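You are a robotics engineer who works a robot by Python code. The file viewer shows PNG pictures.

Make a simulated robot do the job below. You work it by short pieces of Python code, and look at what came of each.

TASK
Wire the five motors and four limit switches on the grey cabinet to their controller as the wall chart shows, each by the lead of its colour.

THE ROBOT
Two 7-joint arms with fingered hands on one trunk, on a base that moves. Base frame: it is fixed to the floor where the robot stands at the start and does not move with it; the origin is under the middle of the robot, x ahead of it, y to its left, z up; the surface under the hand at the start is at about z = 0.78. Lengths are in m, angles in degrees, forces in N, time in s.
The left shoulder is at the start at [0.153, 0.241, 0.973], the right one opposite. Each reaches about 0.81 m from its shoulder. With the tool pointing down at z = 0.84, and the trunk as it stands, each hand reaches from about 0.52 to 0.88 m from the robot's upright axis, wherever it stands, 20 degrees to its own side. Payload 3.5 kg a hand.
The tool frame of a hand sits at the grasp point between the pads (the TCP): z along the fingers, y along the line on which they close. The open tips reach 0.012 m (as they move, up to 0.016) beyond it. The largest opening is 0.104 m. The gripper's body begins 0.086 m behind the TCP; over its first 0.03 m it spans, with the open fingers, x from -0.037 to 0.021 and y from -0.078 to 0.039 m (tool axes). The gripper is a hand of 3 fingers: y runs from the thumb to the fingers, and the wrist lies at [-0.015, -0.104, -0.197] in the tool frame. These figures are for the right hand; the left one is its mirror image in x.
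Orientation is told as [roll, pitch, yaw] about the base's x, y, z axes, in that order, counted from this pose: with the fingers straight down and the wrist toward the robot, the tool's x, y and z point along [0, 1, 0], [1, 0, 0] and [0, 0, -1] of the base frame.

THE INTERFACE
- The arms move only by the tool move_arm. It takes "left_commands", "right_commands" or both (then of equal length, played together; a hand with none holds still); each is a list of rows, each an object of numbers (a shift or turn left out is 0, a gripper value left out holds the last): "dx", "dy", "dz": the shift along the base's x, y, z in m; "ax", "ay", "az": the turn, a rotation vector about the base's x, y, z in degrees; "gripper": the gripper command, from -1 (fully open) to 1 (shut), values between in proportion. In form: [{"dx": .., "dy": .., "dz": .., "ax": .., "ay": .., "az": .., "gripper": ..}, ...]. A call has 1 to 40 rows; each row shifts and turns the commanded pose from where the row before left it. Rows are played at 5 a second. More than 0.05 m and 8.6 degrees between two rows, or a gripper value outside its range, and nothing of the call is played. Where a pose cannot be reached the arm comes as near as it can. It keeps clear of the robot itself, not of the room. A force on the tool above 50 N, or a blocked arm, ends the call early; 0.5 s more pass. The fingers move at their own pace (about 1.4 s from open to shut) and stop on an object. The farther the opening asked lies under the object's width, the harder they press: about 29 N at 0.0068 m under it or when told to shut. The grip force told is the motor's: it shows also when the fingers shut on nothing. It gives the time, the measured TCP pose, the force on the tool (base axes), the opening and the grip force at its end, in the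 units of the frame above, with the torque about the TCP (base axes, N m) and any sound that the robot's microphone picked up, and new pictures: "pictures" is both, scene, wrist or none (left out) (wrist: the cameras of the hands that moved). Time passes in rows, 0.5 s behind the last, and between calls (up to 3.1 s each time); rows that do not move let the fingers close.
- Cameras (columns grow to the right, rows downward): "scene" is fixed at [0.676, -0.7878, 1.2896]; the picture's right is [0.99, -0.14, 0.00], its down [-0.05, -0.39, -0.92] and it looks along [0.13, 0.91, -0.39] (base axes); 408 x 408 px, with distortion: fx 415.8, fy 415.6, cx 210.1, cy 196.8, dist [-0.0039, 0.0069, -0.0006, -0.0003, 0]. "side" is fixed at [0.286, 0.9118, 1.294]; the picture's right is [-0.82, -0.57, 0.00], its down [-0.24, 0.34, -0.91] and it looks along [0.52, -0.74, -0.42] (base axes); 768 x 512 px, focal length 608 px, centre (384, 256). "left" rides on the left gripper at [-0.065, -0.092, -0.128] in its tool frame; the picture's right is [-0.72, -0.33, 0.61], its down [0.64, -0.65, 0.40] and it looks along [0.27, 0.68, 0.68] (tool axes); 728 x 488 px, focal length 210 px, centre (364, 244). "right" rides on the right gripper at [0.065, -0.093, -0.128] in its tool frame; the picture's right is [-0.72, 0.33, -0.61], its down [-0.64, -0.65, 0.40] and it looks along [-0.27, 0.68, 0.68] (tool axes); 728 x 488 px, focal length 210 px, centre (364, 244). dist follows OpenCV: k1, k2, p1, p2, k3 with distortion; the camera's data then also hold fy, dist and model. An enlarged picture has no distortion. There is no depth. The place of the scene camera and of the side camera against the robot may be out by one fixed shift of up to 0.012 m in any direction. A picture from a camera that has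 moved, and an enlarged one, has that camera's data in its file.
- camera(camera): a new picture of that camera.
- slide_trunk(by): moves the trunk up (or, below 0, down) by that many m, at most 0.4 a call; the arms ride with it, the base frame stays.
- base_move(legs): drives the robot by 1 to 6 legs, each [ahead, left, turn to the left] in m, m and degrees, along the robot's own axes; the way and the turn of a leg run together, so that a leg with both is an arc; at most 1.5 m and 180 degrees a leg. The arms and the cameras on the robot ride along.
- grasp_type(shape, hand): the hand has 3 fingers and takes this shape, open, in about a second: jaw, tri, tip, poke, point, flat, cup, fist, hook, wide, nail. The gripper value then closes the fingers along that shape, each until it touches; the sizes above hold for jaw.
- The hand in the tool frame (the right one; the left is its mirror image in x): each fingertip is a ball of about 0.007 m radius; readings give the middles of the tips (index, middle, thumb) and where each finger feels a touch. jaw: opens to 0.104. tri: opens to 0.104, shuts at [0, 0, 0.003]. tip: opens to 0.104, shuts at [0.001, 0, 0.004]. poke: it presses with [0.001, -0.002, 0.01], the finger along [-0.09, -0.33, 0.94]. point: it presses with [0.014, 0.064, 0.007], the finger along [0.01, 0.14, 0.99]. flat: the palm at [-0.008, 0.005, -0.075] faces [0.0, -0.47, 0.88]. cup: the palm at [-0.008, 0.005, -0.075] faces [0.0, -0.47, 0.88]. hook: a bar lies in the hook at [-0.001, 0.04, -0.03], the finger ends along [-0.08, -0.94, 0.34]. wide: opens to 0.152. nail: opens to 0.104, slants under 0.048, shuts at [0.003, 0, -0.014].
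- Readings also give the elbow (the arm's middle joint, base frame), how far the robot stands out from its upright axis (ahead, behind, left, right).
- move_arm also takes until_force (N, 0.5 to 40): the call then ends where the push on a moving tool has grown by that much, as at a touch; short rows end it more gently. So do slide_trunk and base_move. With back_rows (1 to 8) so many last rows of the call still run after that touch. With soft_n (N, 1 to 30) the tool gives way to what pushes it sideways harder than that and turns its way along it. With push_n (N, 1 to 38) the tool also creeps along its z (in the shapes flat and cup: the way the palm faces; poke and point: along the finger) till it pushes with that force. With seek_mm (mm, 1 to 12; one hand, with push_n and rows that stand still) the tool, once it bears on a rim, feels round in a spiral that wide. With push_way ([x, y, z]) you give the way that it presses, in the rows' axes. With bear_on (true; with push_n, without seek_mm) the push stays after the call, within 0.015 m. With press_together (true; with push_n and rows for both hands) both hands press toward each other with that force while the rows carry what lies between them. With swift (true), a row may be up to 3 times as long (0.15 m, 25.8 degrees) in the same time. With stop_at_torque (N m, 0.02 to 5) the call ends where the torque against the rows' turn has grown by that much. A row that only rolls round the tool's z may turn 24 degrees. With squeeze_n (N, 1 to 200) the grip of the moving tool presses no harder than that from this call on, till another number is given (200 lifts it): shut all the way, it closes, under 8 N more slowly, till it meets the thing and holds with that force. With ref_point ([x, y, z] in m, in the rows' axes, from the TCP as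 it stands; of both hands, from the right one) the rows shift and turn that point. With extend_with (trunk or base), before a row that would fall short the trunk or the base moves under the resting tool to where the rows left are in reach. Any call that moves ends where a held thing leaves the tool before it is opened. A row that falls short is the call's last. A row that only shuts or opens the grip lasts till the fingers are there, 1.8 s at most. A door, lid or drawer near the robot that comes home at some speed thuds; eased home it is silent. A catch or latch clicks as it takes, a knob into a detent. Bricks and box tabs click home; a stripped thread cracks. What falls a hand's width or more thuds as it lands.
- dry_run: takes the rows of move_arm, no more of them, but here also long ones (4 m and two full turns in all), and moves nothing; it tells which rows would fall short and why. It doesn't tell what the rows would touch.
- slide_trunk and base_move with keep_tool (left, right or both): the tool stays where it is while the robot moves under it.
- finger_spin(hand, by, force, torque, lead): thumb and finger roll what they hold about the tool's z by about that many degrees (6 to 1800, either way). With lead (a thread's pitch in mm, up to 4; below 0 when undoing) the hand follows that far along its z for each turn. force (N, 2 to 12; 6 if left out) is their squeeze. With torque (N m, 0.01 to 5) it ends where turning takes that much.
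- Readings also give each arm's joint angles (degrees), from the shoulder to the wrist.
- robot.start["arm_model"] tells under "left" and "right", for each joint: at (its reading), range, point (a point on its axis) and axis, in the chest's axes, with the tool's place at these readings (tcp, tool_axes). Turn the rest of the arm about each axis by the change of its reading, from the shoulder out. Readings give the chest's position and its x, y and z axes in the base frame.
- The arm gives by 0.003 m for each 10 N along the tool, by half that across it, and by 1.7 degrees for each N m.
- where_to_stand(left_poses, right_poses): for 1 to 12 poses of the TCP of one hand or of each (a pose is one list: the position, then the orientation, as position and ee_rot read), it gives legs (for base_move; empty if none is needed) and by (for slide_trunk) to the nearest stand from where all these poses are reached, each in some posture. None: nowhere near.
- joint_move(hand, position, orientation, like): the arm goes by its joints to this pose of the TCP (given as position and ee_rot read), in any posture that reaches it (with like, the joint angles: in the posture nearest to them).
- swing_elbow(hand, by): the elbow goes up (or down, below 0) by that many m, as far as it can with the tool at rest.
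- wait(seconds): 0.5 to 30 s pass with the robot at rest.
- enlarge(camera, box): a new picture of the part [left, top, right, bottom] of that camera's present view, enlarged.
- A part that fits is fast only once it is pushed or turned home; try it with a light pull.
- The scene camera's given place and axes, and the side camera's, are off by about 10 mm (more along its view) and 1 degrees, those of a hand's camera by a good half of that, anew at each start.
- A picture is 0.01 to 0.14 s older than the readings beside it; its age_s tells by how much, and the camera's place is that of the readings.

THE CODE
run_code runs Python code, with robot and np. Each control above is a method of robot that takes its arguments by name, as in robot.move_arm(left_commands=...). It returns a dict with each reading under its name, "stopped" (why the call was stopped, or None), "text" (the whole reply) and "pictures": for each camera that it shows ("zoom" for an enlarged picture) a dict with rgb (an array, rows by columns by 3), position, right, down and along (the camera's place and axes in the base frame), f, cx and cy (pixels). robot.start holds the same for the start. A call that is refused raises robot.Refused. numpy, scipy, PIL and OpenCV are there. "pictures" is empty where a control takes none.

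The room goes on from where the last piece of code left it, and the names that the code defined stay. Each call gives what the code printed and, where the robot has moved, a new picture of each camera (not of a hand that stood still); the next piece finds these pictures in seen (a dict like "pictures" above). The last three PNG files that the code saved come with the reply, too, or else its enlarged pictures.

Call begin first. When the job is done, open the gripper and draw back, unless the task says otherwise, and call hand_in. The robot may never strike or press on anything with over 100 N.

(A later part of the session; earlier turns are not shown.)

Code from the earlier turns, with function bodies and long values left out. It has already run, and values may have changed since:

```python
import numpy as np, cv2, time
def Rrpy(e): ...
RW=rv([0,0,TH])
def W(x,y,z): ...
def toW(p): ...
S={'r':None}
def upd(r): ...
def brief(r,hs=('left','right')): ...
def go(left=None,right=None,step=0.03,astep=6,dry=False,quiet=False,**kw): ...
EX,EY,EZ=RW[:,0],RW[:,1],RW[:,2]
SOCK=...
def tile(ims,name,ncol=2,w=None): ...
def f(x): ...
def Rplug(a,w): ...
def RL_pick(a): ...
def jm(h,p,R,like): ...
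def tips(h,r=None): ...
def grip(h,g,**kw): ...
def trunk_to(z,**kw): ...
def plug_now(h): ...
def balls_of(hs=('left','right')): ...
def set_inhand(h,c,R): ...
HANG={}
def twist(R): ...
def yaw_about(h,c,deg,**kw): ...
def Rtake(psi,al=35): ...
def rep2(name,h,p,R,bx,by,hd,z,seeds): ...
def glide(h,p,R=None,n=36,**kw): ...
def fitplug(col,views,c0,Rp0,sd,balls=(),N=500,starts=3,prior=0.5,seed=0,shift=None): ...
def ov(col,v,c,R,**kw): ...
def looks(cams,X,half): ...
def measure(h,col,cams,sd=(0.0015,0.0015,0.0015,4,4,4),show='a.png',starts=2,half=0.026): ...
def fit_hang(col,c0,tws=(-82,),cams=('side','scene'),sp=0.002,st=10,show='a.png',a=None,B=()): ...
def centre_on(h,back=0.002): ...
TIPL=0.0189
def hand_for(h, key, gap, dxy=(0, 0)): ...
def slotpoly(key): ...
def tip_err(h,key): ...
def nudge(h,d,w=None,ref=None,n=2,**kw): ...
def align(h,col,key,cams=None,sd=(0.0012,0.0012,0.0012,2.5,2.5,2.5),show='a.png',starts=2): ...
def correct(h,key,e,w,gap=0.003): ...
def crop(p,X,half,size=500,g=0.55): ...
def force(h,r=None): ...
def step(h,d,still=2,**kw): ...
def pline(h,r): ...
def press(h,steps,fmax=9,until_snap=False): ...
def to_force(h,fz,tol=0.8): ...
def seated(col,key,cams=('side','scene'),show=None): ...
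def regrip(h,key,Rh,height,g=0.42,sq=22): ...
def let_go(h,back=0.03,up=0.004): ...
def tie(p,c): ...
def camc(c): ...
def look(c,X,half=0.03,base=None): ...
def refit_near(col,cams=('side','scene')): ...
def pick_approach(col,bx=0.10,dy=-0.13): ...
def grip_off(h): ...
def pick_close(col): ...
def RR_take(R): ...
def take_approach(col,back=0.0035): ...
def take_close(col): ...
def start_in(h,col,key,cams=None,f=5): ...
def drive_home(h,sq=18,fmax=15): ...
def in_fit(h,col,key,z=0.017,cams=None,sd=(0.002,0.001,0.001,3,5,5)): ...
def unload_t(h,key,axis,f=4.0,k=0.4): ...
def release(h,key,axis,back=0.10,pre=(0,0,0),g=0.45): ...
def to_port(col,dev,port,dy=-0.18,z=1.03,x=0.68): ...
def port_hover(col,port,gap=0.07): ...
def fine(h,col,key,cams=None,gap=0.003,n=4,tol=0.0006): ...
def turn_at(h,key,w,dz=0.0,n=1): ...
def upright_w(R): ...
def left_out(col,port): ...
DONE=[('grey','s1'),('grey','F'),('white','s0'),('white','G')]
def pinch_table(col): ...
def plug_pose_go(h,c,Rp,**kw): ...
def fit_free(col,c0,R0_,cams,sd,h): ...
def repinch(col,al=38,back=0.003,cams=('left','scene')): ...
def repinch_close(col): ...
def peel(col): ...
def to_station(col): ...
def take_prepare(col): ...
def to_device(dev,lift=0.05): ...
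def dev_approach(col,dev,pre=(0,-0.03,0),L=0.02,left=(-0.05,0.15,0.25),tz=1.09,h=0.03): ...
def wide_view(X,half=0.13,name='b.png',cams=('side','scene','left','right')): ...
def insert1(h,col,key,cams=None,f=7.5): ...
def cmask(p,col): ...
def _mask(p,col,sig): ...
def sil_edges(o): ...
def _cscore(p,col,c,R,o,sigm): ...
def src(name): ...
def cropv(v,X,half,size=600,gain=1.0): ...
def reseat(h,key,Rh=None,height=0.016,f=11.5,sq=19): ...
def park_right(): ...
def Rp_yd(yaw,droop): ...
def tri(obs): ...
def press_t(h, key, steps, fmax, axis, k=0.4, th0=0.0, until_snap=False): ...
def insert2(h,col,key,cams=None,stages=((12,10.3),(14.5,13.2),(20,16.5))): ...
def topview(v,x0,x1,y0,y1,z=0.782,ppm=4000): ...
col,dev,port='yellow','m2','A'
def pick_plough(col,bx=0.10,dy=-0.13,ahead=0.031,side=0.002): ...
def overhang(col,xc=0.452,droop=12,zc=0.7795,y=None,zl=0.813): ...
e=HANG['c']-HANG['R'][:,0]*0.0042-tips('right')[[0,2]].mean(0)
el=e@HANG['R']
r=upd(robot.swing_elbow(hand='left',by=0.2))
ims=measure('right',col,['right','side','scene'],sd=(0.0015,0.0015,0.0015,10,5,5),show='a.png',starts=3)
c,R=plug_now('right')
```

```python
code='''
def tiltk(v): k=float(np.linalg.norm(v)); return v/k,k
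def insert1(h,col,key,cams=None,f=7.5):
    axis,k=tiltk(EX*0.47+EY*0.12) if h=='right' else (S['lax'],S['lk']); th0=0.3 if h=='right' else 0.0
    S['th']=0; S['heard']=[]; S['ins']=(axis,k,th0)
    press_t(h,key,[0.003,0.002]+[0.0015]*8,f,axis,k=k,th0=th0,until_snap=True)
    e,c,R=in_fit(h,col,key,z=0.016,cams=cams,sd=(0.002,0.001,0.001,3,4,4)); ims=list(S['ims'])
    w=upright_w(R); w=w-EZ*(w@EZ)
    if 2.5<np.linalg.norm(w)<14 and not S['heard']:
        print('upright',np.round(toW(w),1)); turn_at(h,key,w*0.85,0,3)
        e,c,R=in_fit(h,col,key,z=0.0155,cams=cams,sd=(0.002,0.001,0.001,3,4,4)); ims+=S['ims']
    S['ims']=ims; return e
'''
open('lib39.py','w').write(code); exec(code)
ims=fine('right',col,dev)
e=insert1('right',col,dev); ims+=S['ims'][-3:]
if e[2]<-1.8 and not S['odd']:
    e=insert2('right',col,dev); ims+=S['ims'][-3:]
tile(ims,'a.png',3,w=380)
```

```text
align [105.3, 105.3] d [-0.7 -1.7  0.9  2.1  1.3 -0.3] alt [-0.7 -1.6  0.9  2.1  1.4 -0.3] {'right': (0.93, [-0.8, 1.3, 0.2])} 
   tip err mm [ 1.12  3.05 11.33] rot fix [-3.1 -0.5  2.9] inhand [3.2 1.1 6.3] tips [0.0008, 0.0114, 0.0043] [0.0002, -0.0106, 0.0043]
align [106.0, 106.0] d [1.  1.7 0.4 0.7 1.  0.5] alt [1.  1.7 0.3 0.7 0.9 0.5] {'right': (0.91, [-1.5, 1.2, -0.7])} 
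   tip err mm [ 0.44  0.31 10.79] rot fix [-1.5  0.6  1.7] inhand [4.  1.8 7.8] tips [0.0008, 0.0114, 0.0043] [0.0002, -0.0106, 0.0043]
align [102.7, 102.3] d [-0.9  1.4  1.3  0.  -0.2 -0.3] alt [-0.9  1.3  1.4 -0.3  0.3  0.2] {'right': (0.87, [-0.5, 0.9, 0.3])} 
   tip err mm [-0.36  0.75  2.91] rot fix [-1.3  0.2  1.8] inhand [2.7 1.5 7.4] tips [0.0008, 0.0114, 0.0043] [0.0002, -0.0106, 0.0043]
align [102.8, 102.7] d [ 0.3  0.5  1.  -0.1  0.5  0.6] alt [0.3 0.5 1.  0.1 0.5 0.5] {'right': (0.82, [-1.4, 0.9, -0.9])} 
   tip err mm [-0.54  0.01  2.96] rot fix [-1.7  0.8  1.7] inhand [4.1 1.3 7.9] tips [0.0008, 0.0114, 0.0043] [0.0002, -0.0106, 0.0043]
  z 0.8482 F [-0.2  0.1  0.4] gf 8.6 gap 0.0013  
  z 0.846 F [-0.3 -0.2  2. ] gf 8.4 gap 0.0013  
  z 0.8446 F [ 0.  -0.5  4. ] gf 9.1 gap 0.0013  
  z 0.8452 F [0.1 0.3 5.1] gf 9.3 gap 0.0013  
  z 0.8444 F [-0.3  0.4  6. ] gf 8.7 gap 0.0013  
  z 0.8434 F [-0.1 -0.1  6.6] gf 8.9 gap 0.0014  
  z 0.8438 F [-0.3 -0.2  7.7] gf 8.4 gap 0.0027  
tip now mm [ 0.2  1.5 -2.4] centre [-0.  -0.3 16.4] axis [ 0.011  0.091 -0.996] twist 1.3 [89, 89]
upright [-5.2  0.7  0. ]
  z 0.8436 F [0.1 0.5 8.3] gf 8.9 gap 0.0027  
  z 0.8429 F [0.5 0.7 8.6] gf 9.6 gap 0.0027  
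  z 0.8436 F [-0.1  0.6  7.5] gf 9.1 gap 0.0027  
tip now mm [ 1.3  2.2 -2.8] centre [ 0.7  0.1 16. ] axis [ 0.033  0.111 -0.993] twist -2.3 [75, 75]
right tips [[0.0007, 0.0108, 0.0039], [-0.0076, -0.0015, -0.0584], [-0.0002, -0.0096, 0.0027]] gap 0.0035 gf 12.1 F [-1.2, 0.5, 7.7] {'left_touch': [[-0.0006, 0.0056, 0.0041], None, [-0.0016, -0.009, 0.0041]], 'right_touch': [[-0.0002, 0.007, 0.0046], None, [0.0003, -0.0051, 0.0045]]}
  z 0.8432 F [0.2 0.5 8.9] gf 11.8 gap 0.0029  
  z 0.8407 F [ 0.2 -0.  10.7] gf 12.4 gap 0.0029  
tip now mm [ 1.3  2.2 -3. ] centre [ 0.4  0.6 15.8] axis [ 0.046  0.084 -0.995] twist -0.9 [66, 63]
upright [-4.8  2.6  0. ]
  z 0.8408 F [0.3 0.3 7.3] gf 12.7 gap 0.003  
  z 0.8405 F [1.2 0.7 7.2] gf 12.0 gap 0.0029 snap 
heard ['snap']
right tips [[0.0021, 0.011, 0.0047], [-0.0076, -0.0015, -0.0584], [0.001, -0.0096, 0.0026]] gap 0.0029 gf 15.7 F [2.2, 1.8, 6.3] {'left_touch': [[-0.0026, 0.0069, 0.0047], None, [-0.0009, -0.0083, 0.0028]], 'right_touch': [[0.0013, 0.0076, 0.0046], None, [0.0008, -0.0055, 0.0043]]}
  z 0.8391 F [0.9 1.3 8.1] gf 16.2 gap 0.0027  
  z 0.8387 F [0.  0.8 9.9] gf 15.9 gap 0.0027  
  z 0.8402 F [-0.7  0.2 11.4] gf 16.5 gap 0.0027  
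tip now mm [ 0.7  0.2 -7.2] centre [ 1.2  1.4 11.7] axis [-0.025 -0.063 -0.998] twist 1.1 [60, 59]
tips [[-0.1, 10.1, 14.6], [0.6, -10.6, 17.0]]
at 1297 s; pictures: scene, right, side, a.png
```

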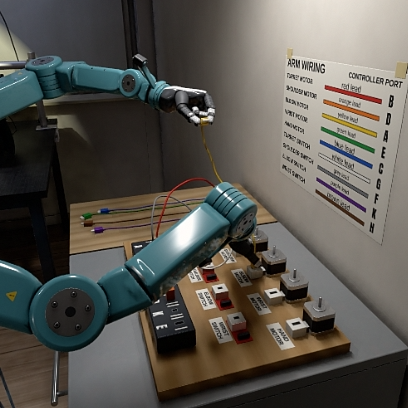

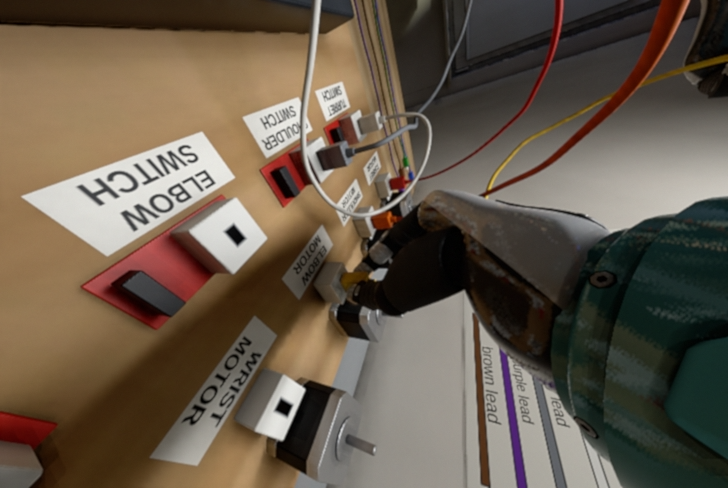

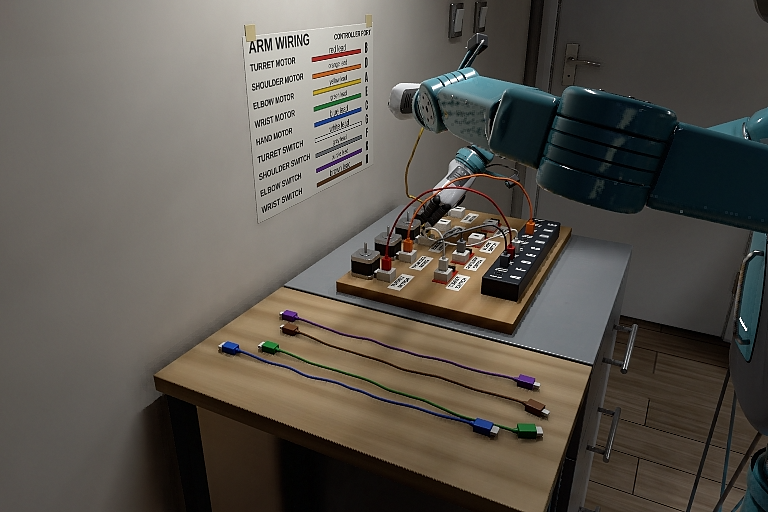

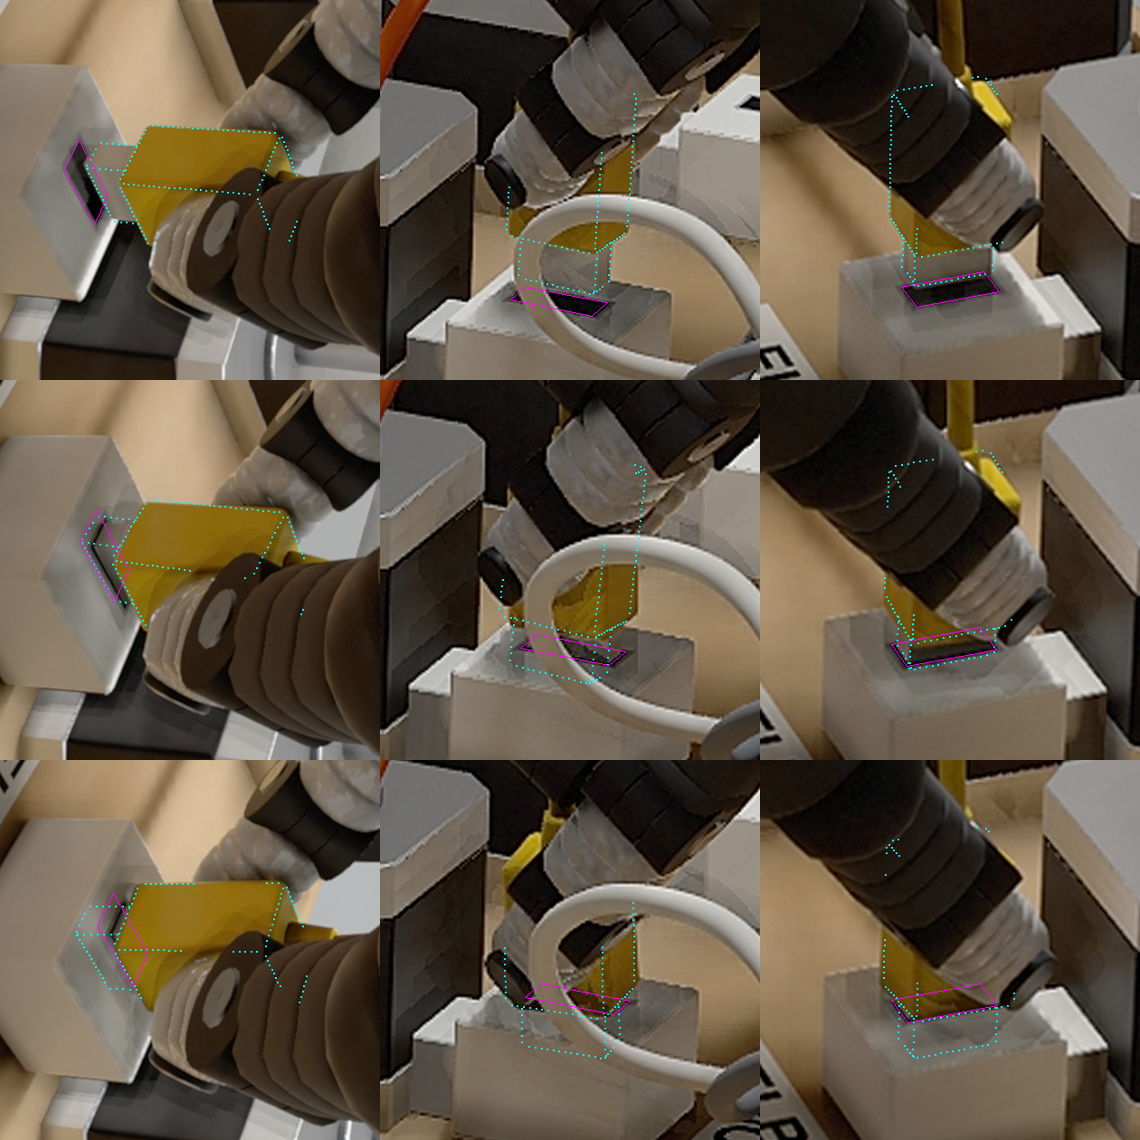

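```python
turn_at('right',dev,EX*3.0-EY*1.0,-0.001,2)
press_t('right',dev,[0.001]*3,12,S['ins'][0],k=S['ins'][1],th0=S['ins'][2])
release('right',dev,EX,back=0.04,pre=(0,-0.03,0.06))
r=nudge('right',EZ*0.06-EY*0.02,n=8,until_force=2.5); brief(r,['right'])
ims=seated(col,dev,cams=('side','scene','right')); tile(ims,'a.png',3)
wide_view(W(0.76,-0.14,0.95),0.18,cams=('side','scene'))
```

```text
z 0.838 F [-1.5  0.6 11.6] gf 16.0 gap 0.0027  
  z 0.8376 F [-0.9  0.3 12.2] gf 16.1 gap 0.0028  
  z 0.8365 F [-1.8 -1.  13.7] gf 15.7 gap 0.0028  
  z 0.837 F [-2.  -0.5  7.9] gf 16.0 gap 0.0028  
  z 0.8373 F [-0.4  0.6  5.8] gf 15.8 gap 0.0028  
  z 0.8375 F [0.1 0.5 4.9] gf 15.8 gap 0.0028  
right tips [[0.0004, 0.0218, 0.0039], [-0.009, -0.0025, -0.0478], [0.0002, -0.0223, 0.0033]] gap 0.0309 gf 0.1 F [0.4, -0.2, -0.5] {'left_touch': [[0.0001, 0.0062, 0.0038], None, [-0.0001, -0.0084, 0.0035]]}
right W [ 0.8269 -0.2213  0.9351] rpyW [-31.7   0.   88.6] F [0.5, 0.2, -0.7] gap 0.0308 gf 0.1 q [77.3, 20.0, -33.0, 75.5, 65.6, -79.0, -67.2] elbW [ 0.51 -0.42  0.98]
right W [ 0.8275 -0.2423  0.9958] rpyW [-31.7   0.   88.6] F [0.5, 0.3, -0.2] gap 0.0308 gf 0.1 q [84.6, 20.9, -31.2, 72.9, 68.5, -85.0, -66.8] elbW [ 0.52 -0.43  1.01]
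seat yellow m2 centre-socket mm [ 0.18  0.23 11.1 ] proud 0.2 rot [-1.3 -2.9  1.2] score 160
at 1311 s; pictures: scene, right, side, a.png, b.png
```

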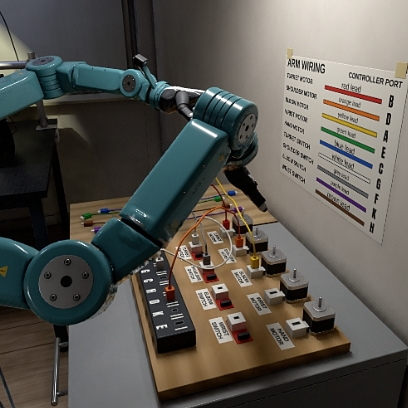

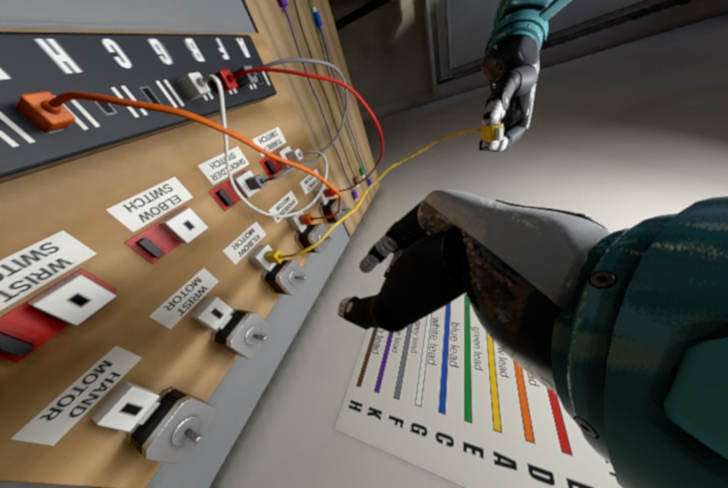

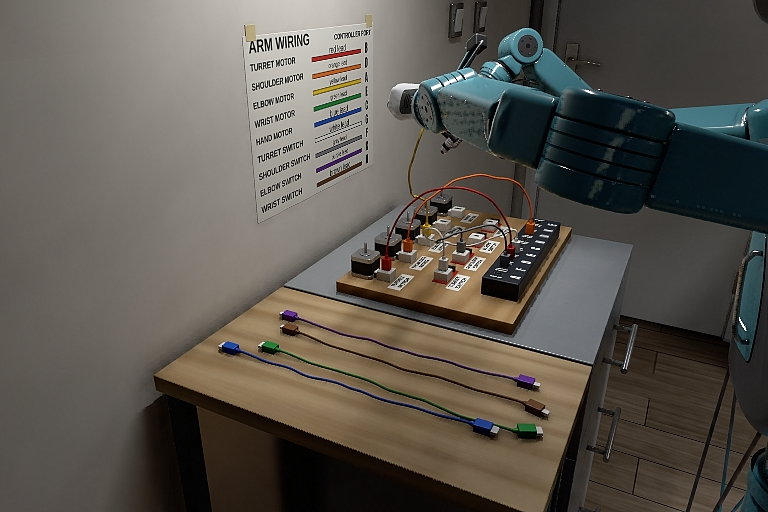

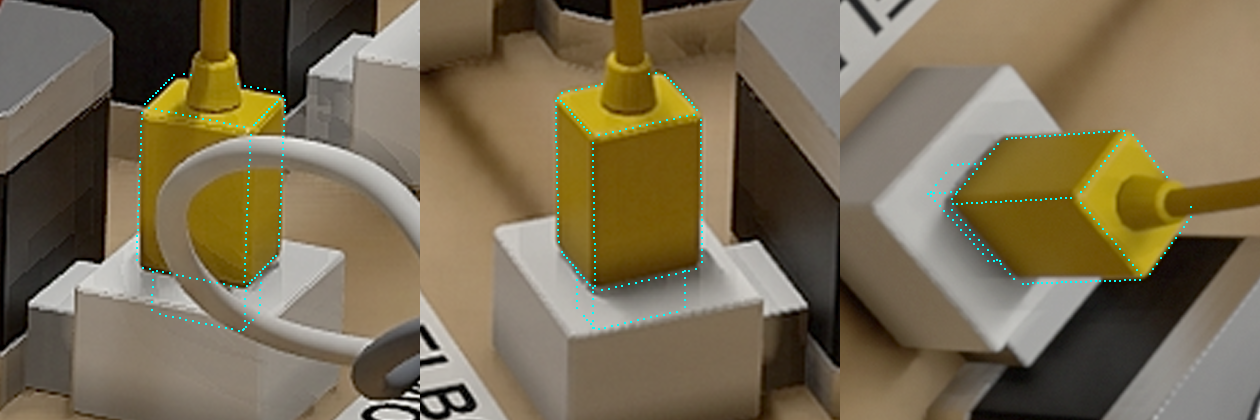

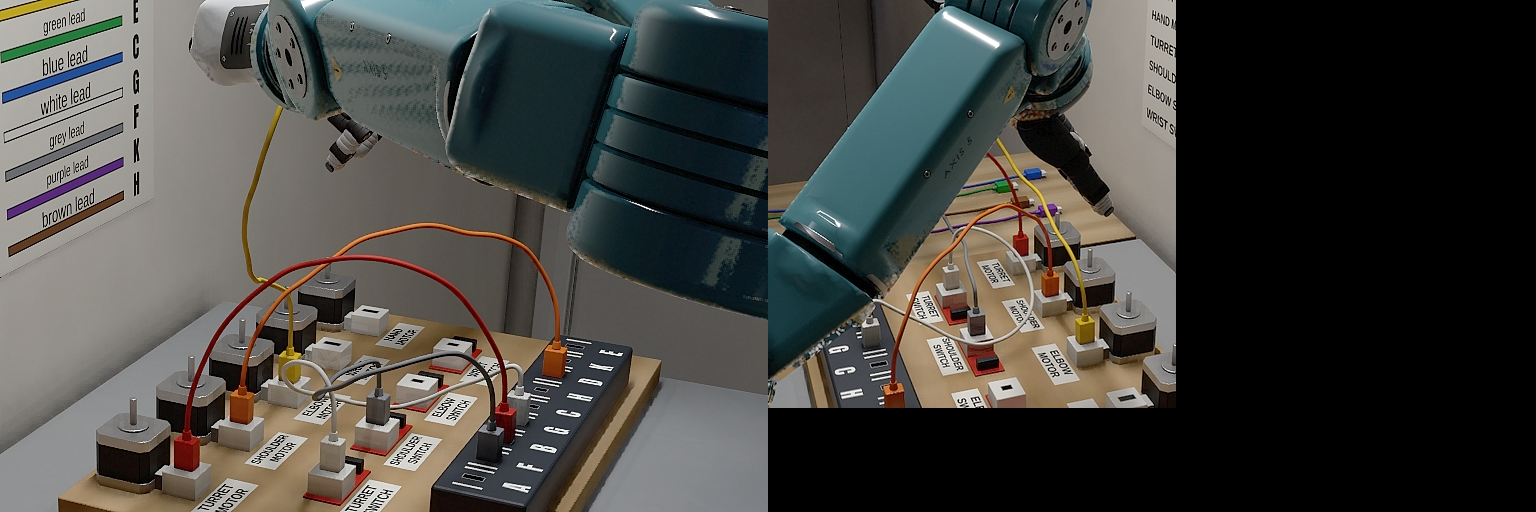

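```python
DONE.append(('yellow','m2'))
park_right()
to_port(col,dev,port,z=1.055)
ims=measure('left',col,['left','side','scene'],sd=(0.0012,0.001,0.0012,3,6,3),show='a.png'); print('grip off',grip_off('left'))
wide_view(W(0.72,-0.09,0.95),0.16,cams=('side','scene','left'))
```

```text
right W [ 0.4693 -0.4295  1.1493] rpyW [-35.2  -0.3  90. ] F [0.6, -0.5, -1.0] gap 0.0307 gf 0.1 q [66.2, 77.3, 19.1, 120.0, 129.7, -103.0, -43.9] elbW [ 0.3  -0.63  1.06]
base [ 0.112 -0.235 -0.7  ] None
left W [ 0.7072 -0.0696  1.0336] rpyW [ 9.8  0.1 -0.2] F [-0.3, -0.6, 0.1] gap 0.0081 gf 9.3 q [147.7, 28.5, -121.7, 98.1, 88.7, -68.6, 63.2] elbW [0.43 0.13 1.27]
fit [175.5, 175.5] d [ 1.1  0.2 -0.1  0.7 -7.7 -0.9] alt [ 1.   0.2 -0.   0.6 -7.7 -0.9] inhand mm [-2.7 -1.7  5.9] alpha -44.5 ay -3.8 shifts {'side': [0.4, -0.1, 0.8], 'scene': [0.5, -0.0, 0.2]}
grip off [-3.1 -0.2  0.3]
at 1330 s; pictures: scene, right, left, side, a.png, b.png
```

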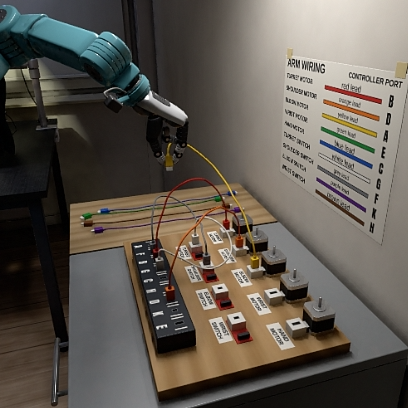

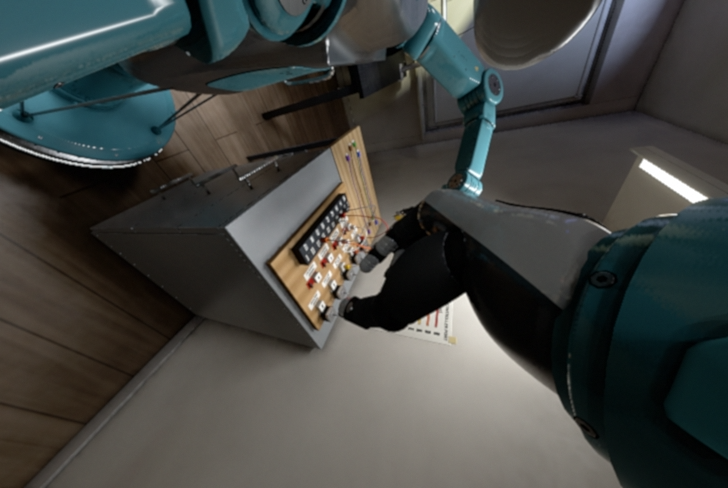

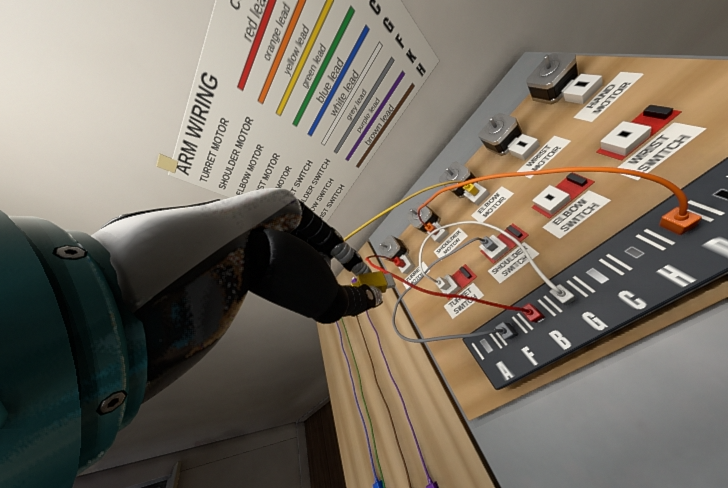

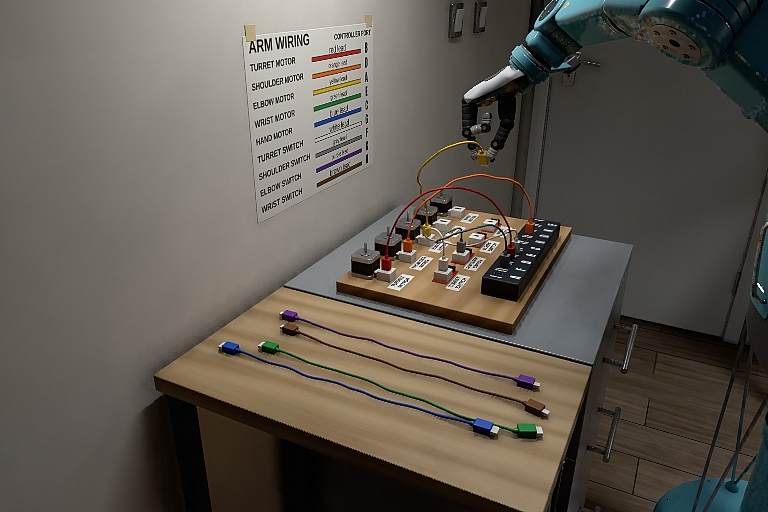

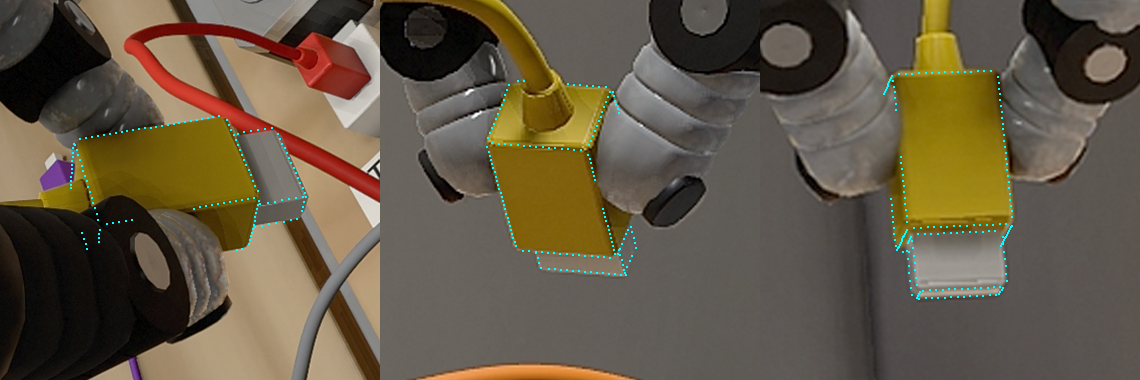

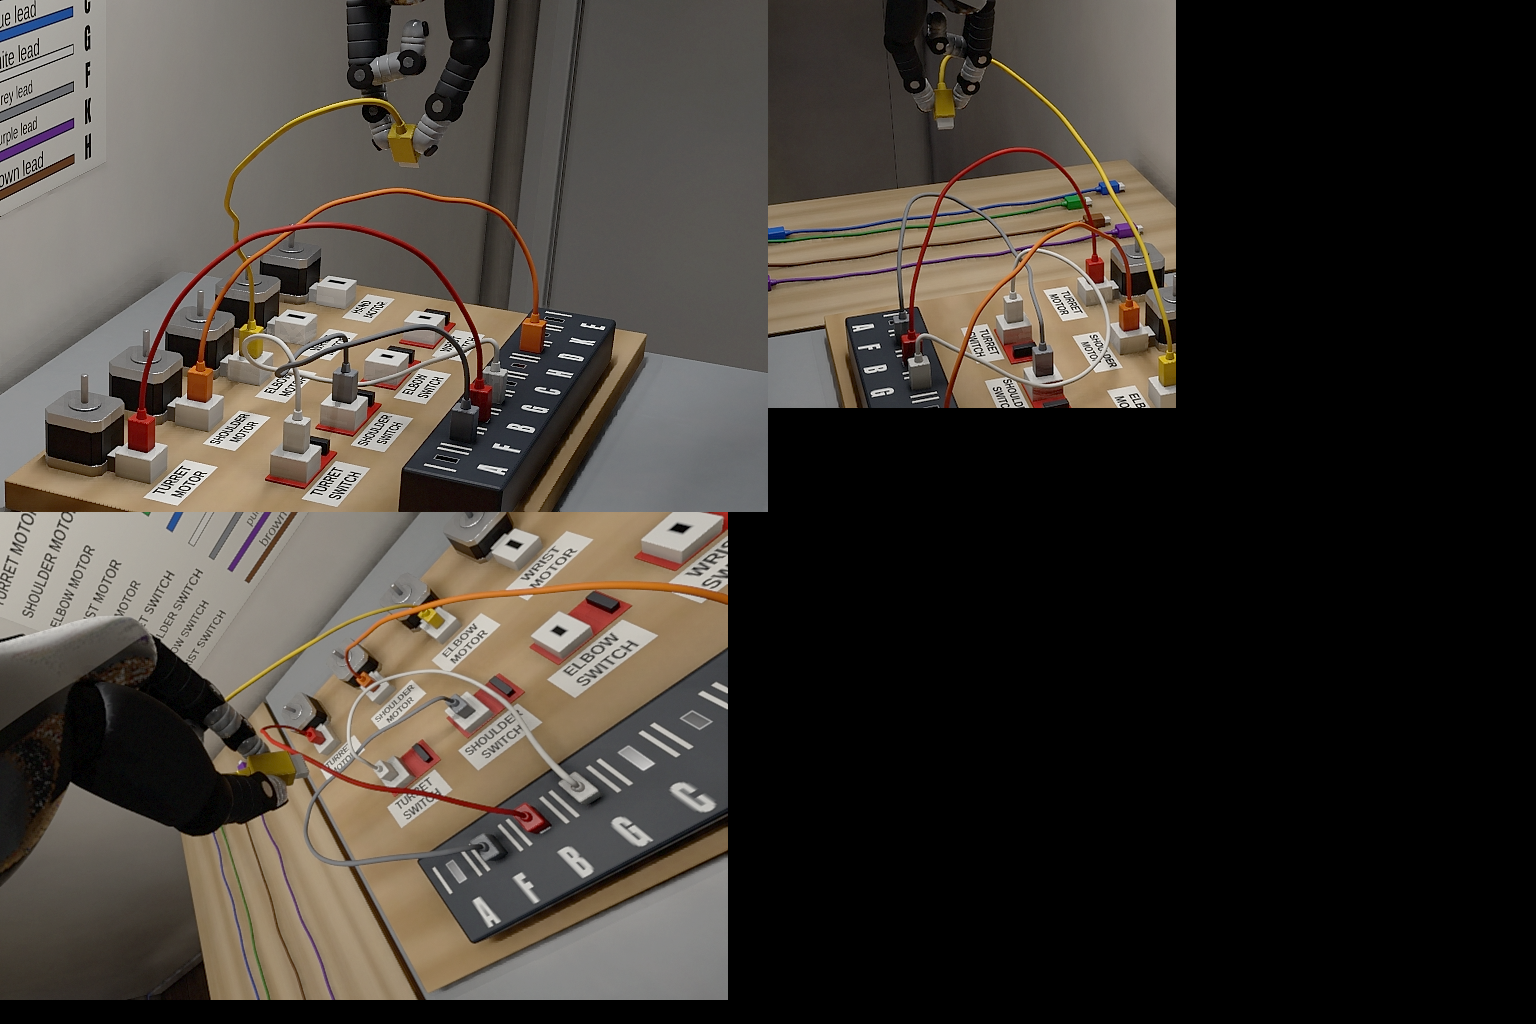

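```python
pf,Rf=hand_for('left',port,0.035)
r=go(left=(W(0.672,-0.058,1.0),RW@Rrpy([30,-3,0])),step=0.008,astep=3,until_force=3,quiet=True)
if not r['stopped']: r=go(left=(W(0.64,-0.058,0.95),Rf),step=0.007,astep=3,until_force=2.5,quiet=True)
if not r['stopped']: r=go(left=(pf-EX*0.022,Rf),step=0.007,astep=3,until_force=2.5,quiet=True)
if not r['stopped']: r=go(left=(pf-EX*0.004-EZ*0.01,Rf),step=0.005,astep=3,until_force=2.5)
r=step('left',np.zeros(3),3); print(r['left_contact_force'])
wide_view(W(0.73,-0.10,0.90),0.13,cams=('side','scene','left'))
```

```text
left W [ 0.6557 -0.0571  0.8867] rpyW [44.6 -3.9 -0.5] F [0.1, -0.5, 0.0] gap 0.008 gf 8.8 q [124.8, 12.9, -124.9, 110.0, 59.6, -98.0, 83.3] elbW [0.5  0.05 1.18]
[0.8, 0.1, 0.3]
at 1340 s; pictures: scene, left, side, b.png
```

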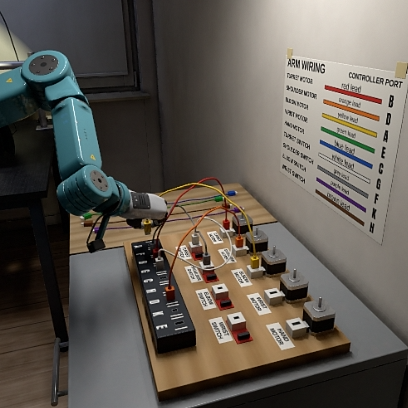

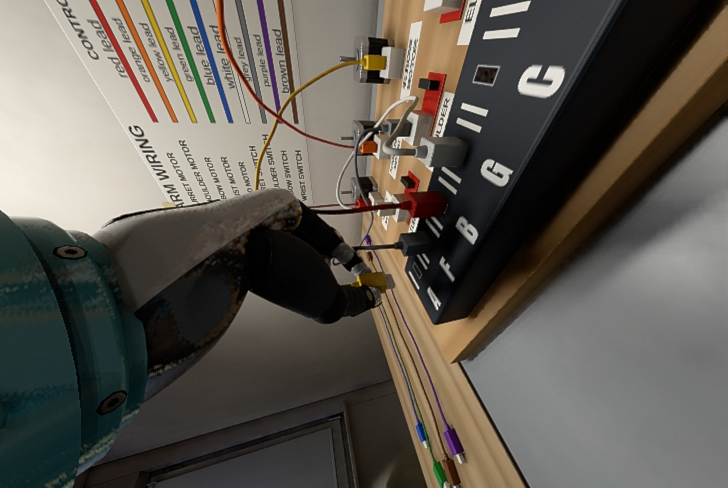

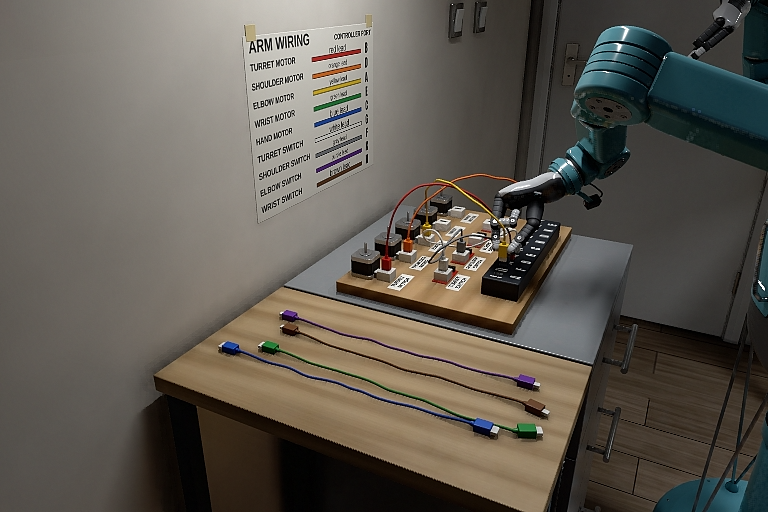

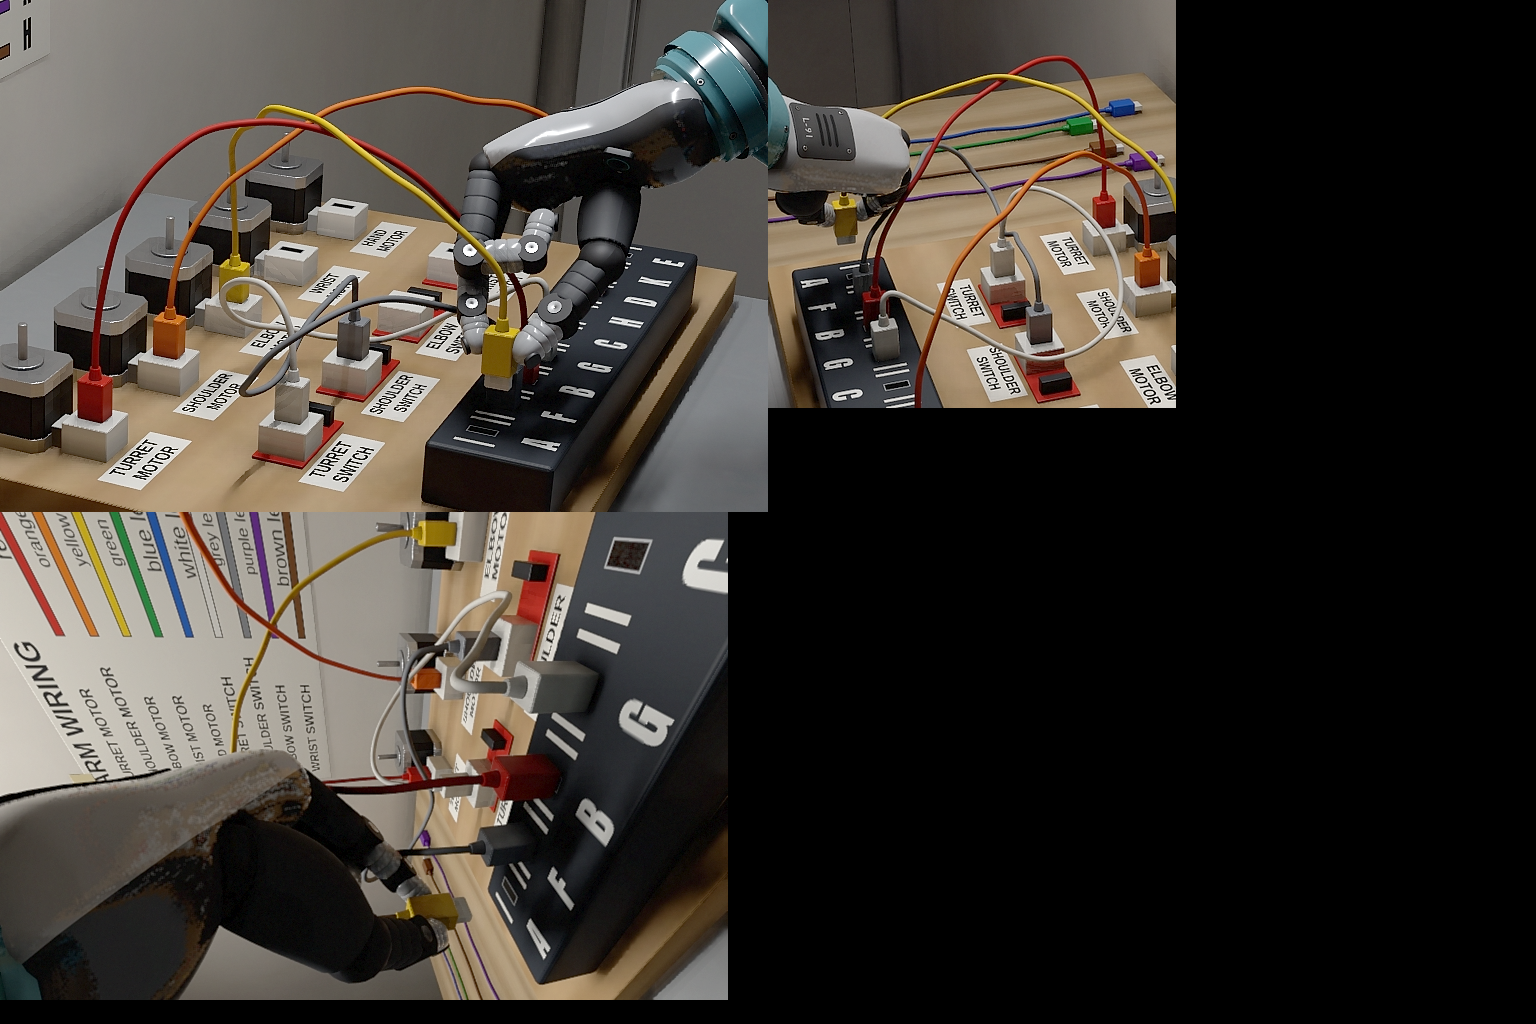

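```python
ims=measure('left',col,['left','side'],sd=(0.0012,0.001,0.0012,3,4,3),show=None); print('grip off',grip_off('left'))
go(left=hand_for('left',port,0.008),step=0.005,astep=3,until_force=3)
ims=fine('left',col,port,cams=['left','side'])
S['lax'],S['lk']=tiltk(-EY*0.26)
e=insert1('left',col,port,cams=['left','side']); tile(ims+S['ims'],'a.png',2)
print(np.round(toW(tips('left')[[0,2]]-SOCK[port])*1e3,1))
```

```text
fit [114.4, 114.4] d [-0.1 -0.2 -0.3 -1.7 -0.  -1. ] alt [-0.1 -0.2 -0.3 -1.7 -0.  -1. ] inhand mm [-2.4 -1.9  5.9] alpha -44.6 ay -4.8 shifts {'side': [-0.6, -0.2, 0.2]}
grip off [-2.6 -0.7  0.5]
left W [ 0.6595 -0.0582  0.8704] rpyW [44.4 -4.4 -2.6] F [-0.6, 0.4, 0.7] gap 0.008 gf 9.2 q [122.8, 12.7, -126.5, 109.9, 56.0, -96.5, 84.2] elbW [0.5  0.05 1.17]
align [109.3, 109.3] d [ 0.4  0.6 -0.8  1.5  0.7  0.3] alt [ 0.4  0.6 -0.8  1.5  0.7  0.3] {'left': (0.85, [-0.6, 0.1, -0.7])} 
   tip err mm [-0.86  0.78  7.36] rot fix [-0.5 -0.2  1.6] inhand [-2.5 -2.1  7.4] tips [-0.0017, 0.0095, 0.0041] [-0.0001, -0.0143, 0.0033]
align [79.7, 79.7] d [-0.8 -0.5  1.  -2.9 -0.  -0.9] alt [-0.8 -0.5  1.  -3.   0.  -0.9] {'left': (0.75, [1.6, -1.0, 0.5])} 
   tip err mm [ 0.36 -1.37  4.12] rot fix [-0.4 -0.6 -2.5] inhand [-3.1 -0.8  5.2] tips [-0.0017, 0.0095, 0.0041] [-0.0001, -0.0143, 0.0033]
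align [96.1, 95.2] d [ 0.4 -1.1 -1.3 -0.3 -0.5  0.3] alt [ 0.4 -1.1 -1.3  0.1 -0.4  0.1] {'left': (0.77, [1.0, -0.8, -0.1])} 
   tip err mm [ 1.04 -0.19  3.15] rot fix [ 0.4  0.3 -1. ] inhand [-3.1 -0.9  5.8] tips [-0.0017, 0.0095, 0.0041] [-0.0001, -0.0143, 0.0033]
align [87.1, 87.1] d [ 0.2 -0.9 -1.  -0.8  0.2 -0.5] alt [ 0.2 -0.9 -1.  -0.8  0.2 -0.5] {'left': (0.75, [0.9, -0.4, 0.6])} 
   tip err mm [-0.63 -0.18  2.18] rot fix [ 0.1 -0.4 -1.7] inhand [-2.4 -0.9  5.9] tips [-0.0017, 0.0095, 0.0041] [-0.0001, -0.0143, 0.0033]
  z 0.8632 F [0.1 0.2 0.7] gf 9.1 gap 0.008  
  z 0.8618 F [-0.  -0.1  3.8] gf 8.7 gap 0.008  
  z 0.8617 F [ 0.2 -0.4  5.7] gf 9.3 gap 0.008  
  z 0.8613 F [ 0.2 -1.1  7.7] gf 8.8 gap 0.008  
tip now mm [-1.3  1.8 -0. ] centre [-0.3  0.6 18.8] axis [-0.054  0.059 -0.997] twist -5.9 [108, 108]
upright [-3.2 -3.3  0. ]
  z 0.8605 F [ 0.2 -0.2  7.3] gf 9.2 gap 0.008  
  z 0.8607 F [ 1.  -0.7  7.8] gf 9.1 gap 0.008  
  z 0.8595 F [-0.2 -0.4  8.4] gf 9.1 gap 0.0082  
tip now mm [-1.3  1.6 -0.4] centre [-1.3  1.5 18.5] axis [ 0.001  0.003 -1.   ] twist -5.5 [107, 107]
[[  9.2  -0.1  20.4]
 [-13.9   2.   21.1]]
at 1352 s; pictures: scene, left, side, a.png
```

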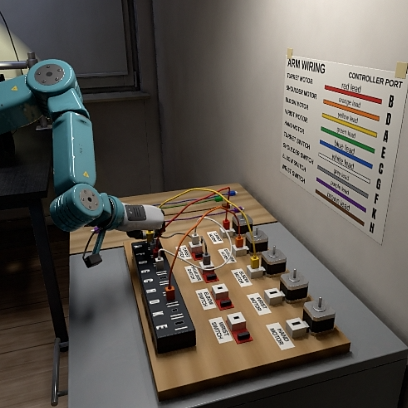

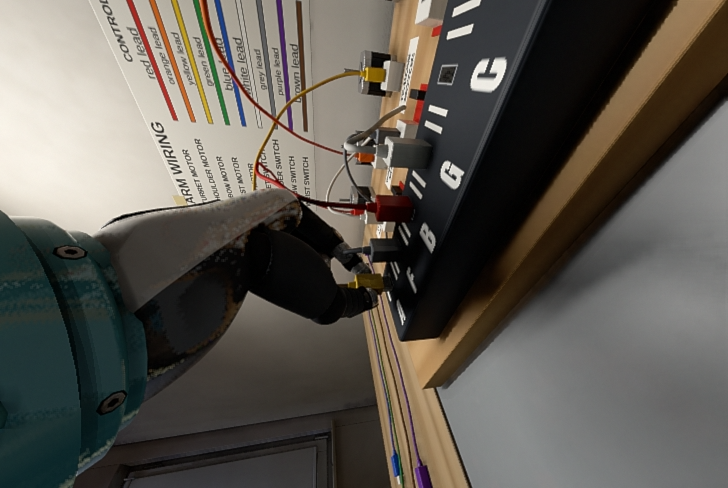

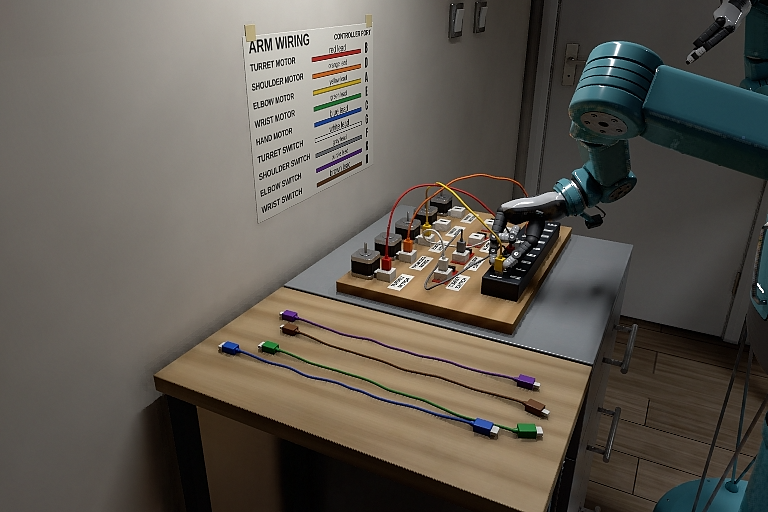

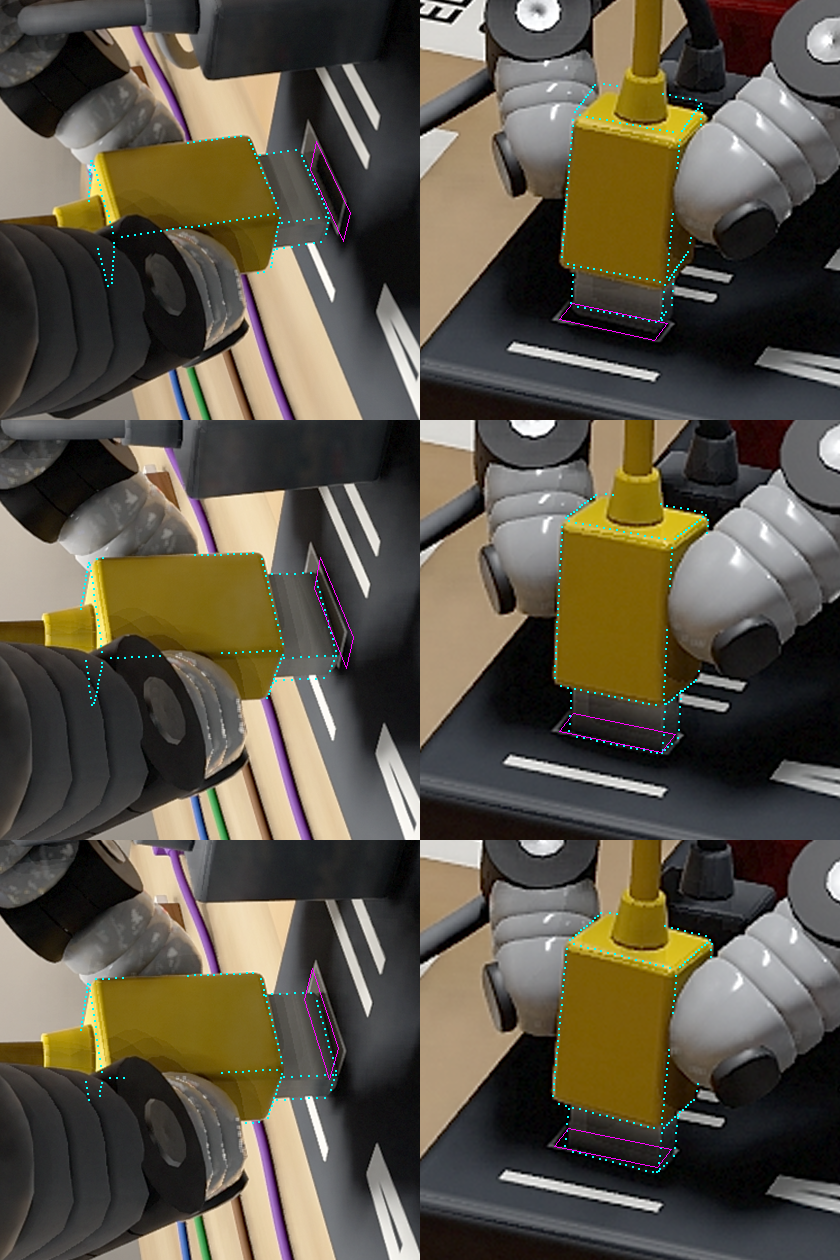

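```python
unload_t('left',port,S['lax'],f=0.5,k=S['lk'])
nudge('left',EZ*0.002); step('left',np.zeros(3),1)
es=[];ws=[]
for i in range(2):
    e,c,R=in_fit('left',col,port,z=0.021,cams=['left','side'],sd=(0.002,0.0015,0.0015,4,4,4)); es.append(e); ws.append(upright_w(R)); step('left',np.zeros(3),0)
e=np.mean(es,0); w=np.mean(ws,0); print(e,toW(w)); ims=list(S['ims'])
nudge('left',RW@np.array([-e[0],-e[1],1.5-e[2]])*1e-3,w*0.9,ref=c+R[:,0]*TIPL); step('left',np.zeros(3),1)
e,c,R=in_fit('left',col,port,z=0.0205,cams=['left','side'],sd=(0.002,0.0015,0.0015,4,4,4)); ims+=S['ims']
tile(ims,'a.png',2)
```

```text
z 0.8611 F [-0.2 -0.3  1.8] gf 8.5 gap 0.0082  
  z 0.8609 F [ 0.1 -0.3  0.7] gf 9.5 gap 0.0082  
tip now mm [-0.9  2.1  2.6] centre [-1.   2.2 21.5] axis [ 0.001 -0.005 -1.   ] twist -4.8 [108, 108]
tip now mm [-0.9  1.8  2.5] centre [-1.   2.2 21.4] axis [ 0.006 -0.02  -1.   ] twist -5.1 [108, 108]
[-0.9188  1.9528  2.5491] [0.719  0.2171 4.9661]
tip now mm [-0.8  0.3  1.1] centre [-0.7  0.1 20. ] axis [-0.008  0.011 -1.   ] twist -3.5 [109, 109]
at 1356 s; pictures: scene, left, side, a.png
```

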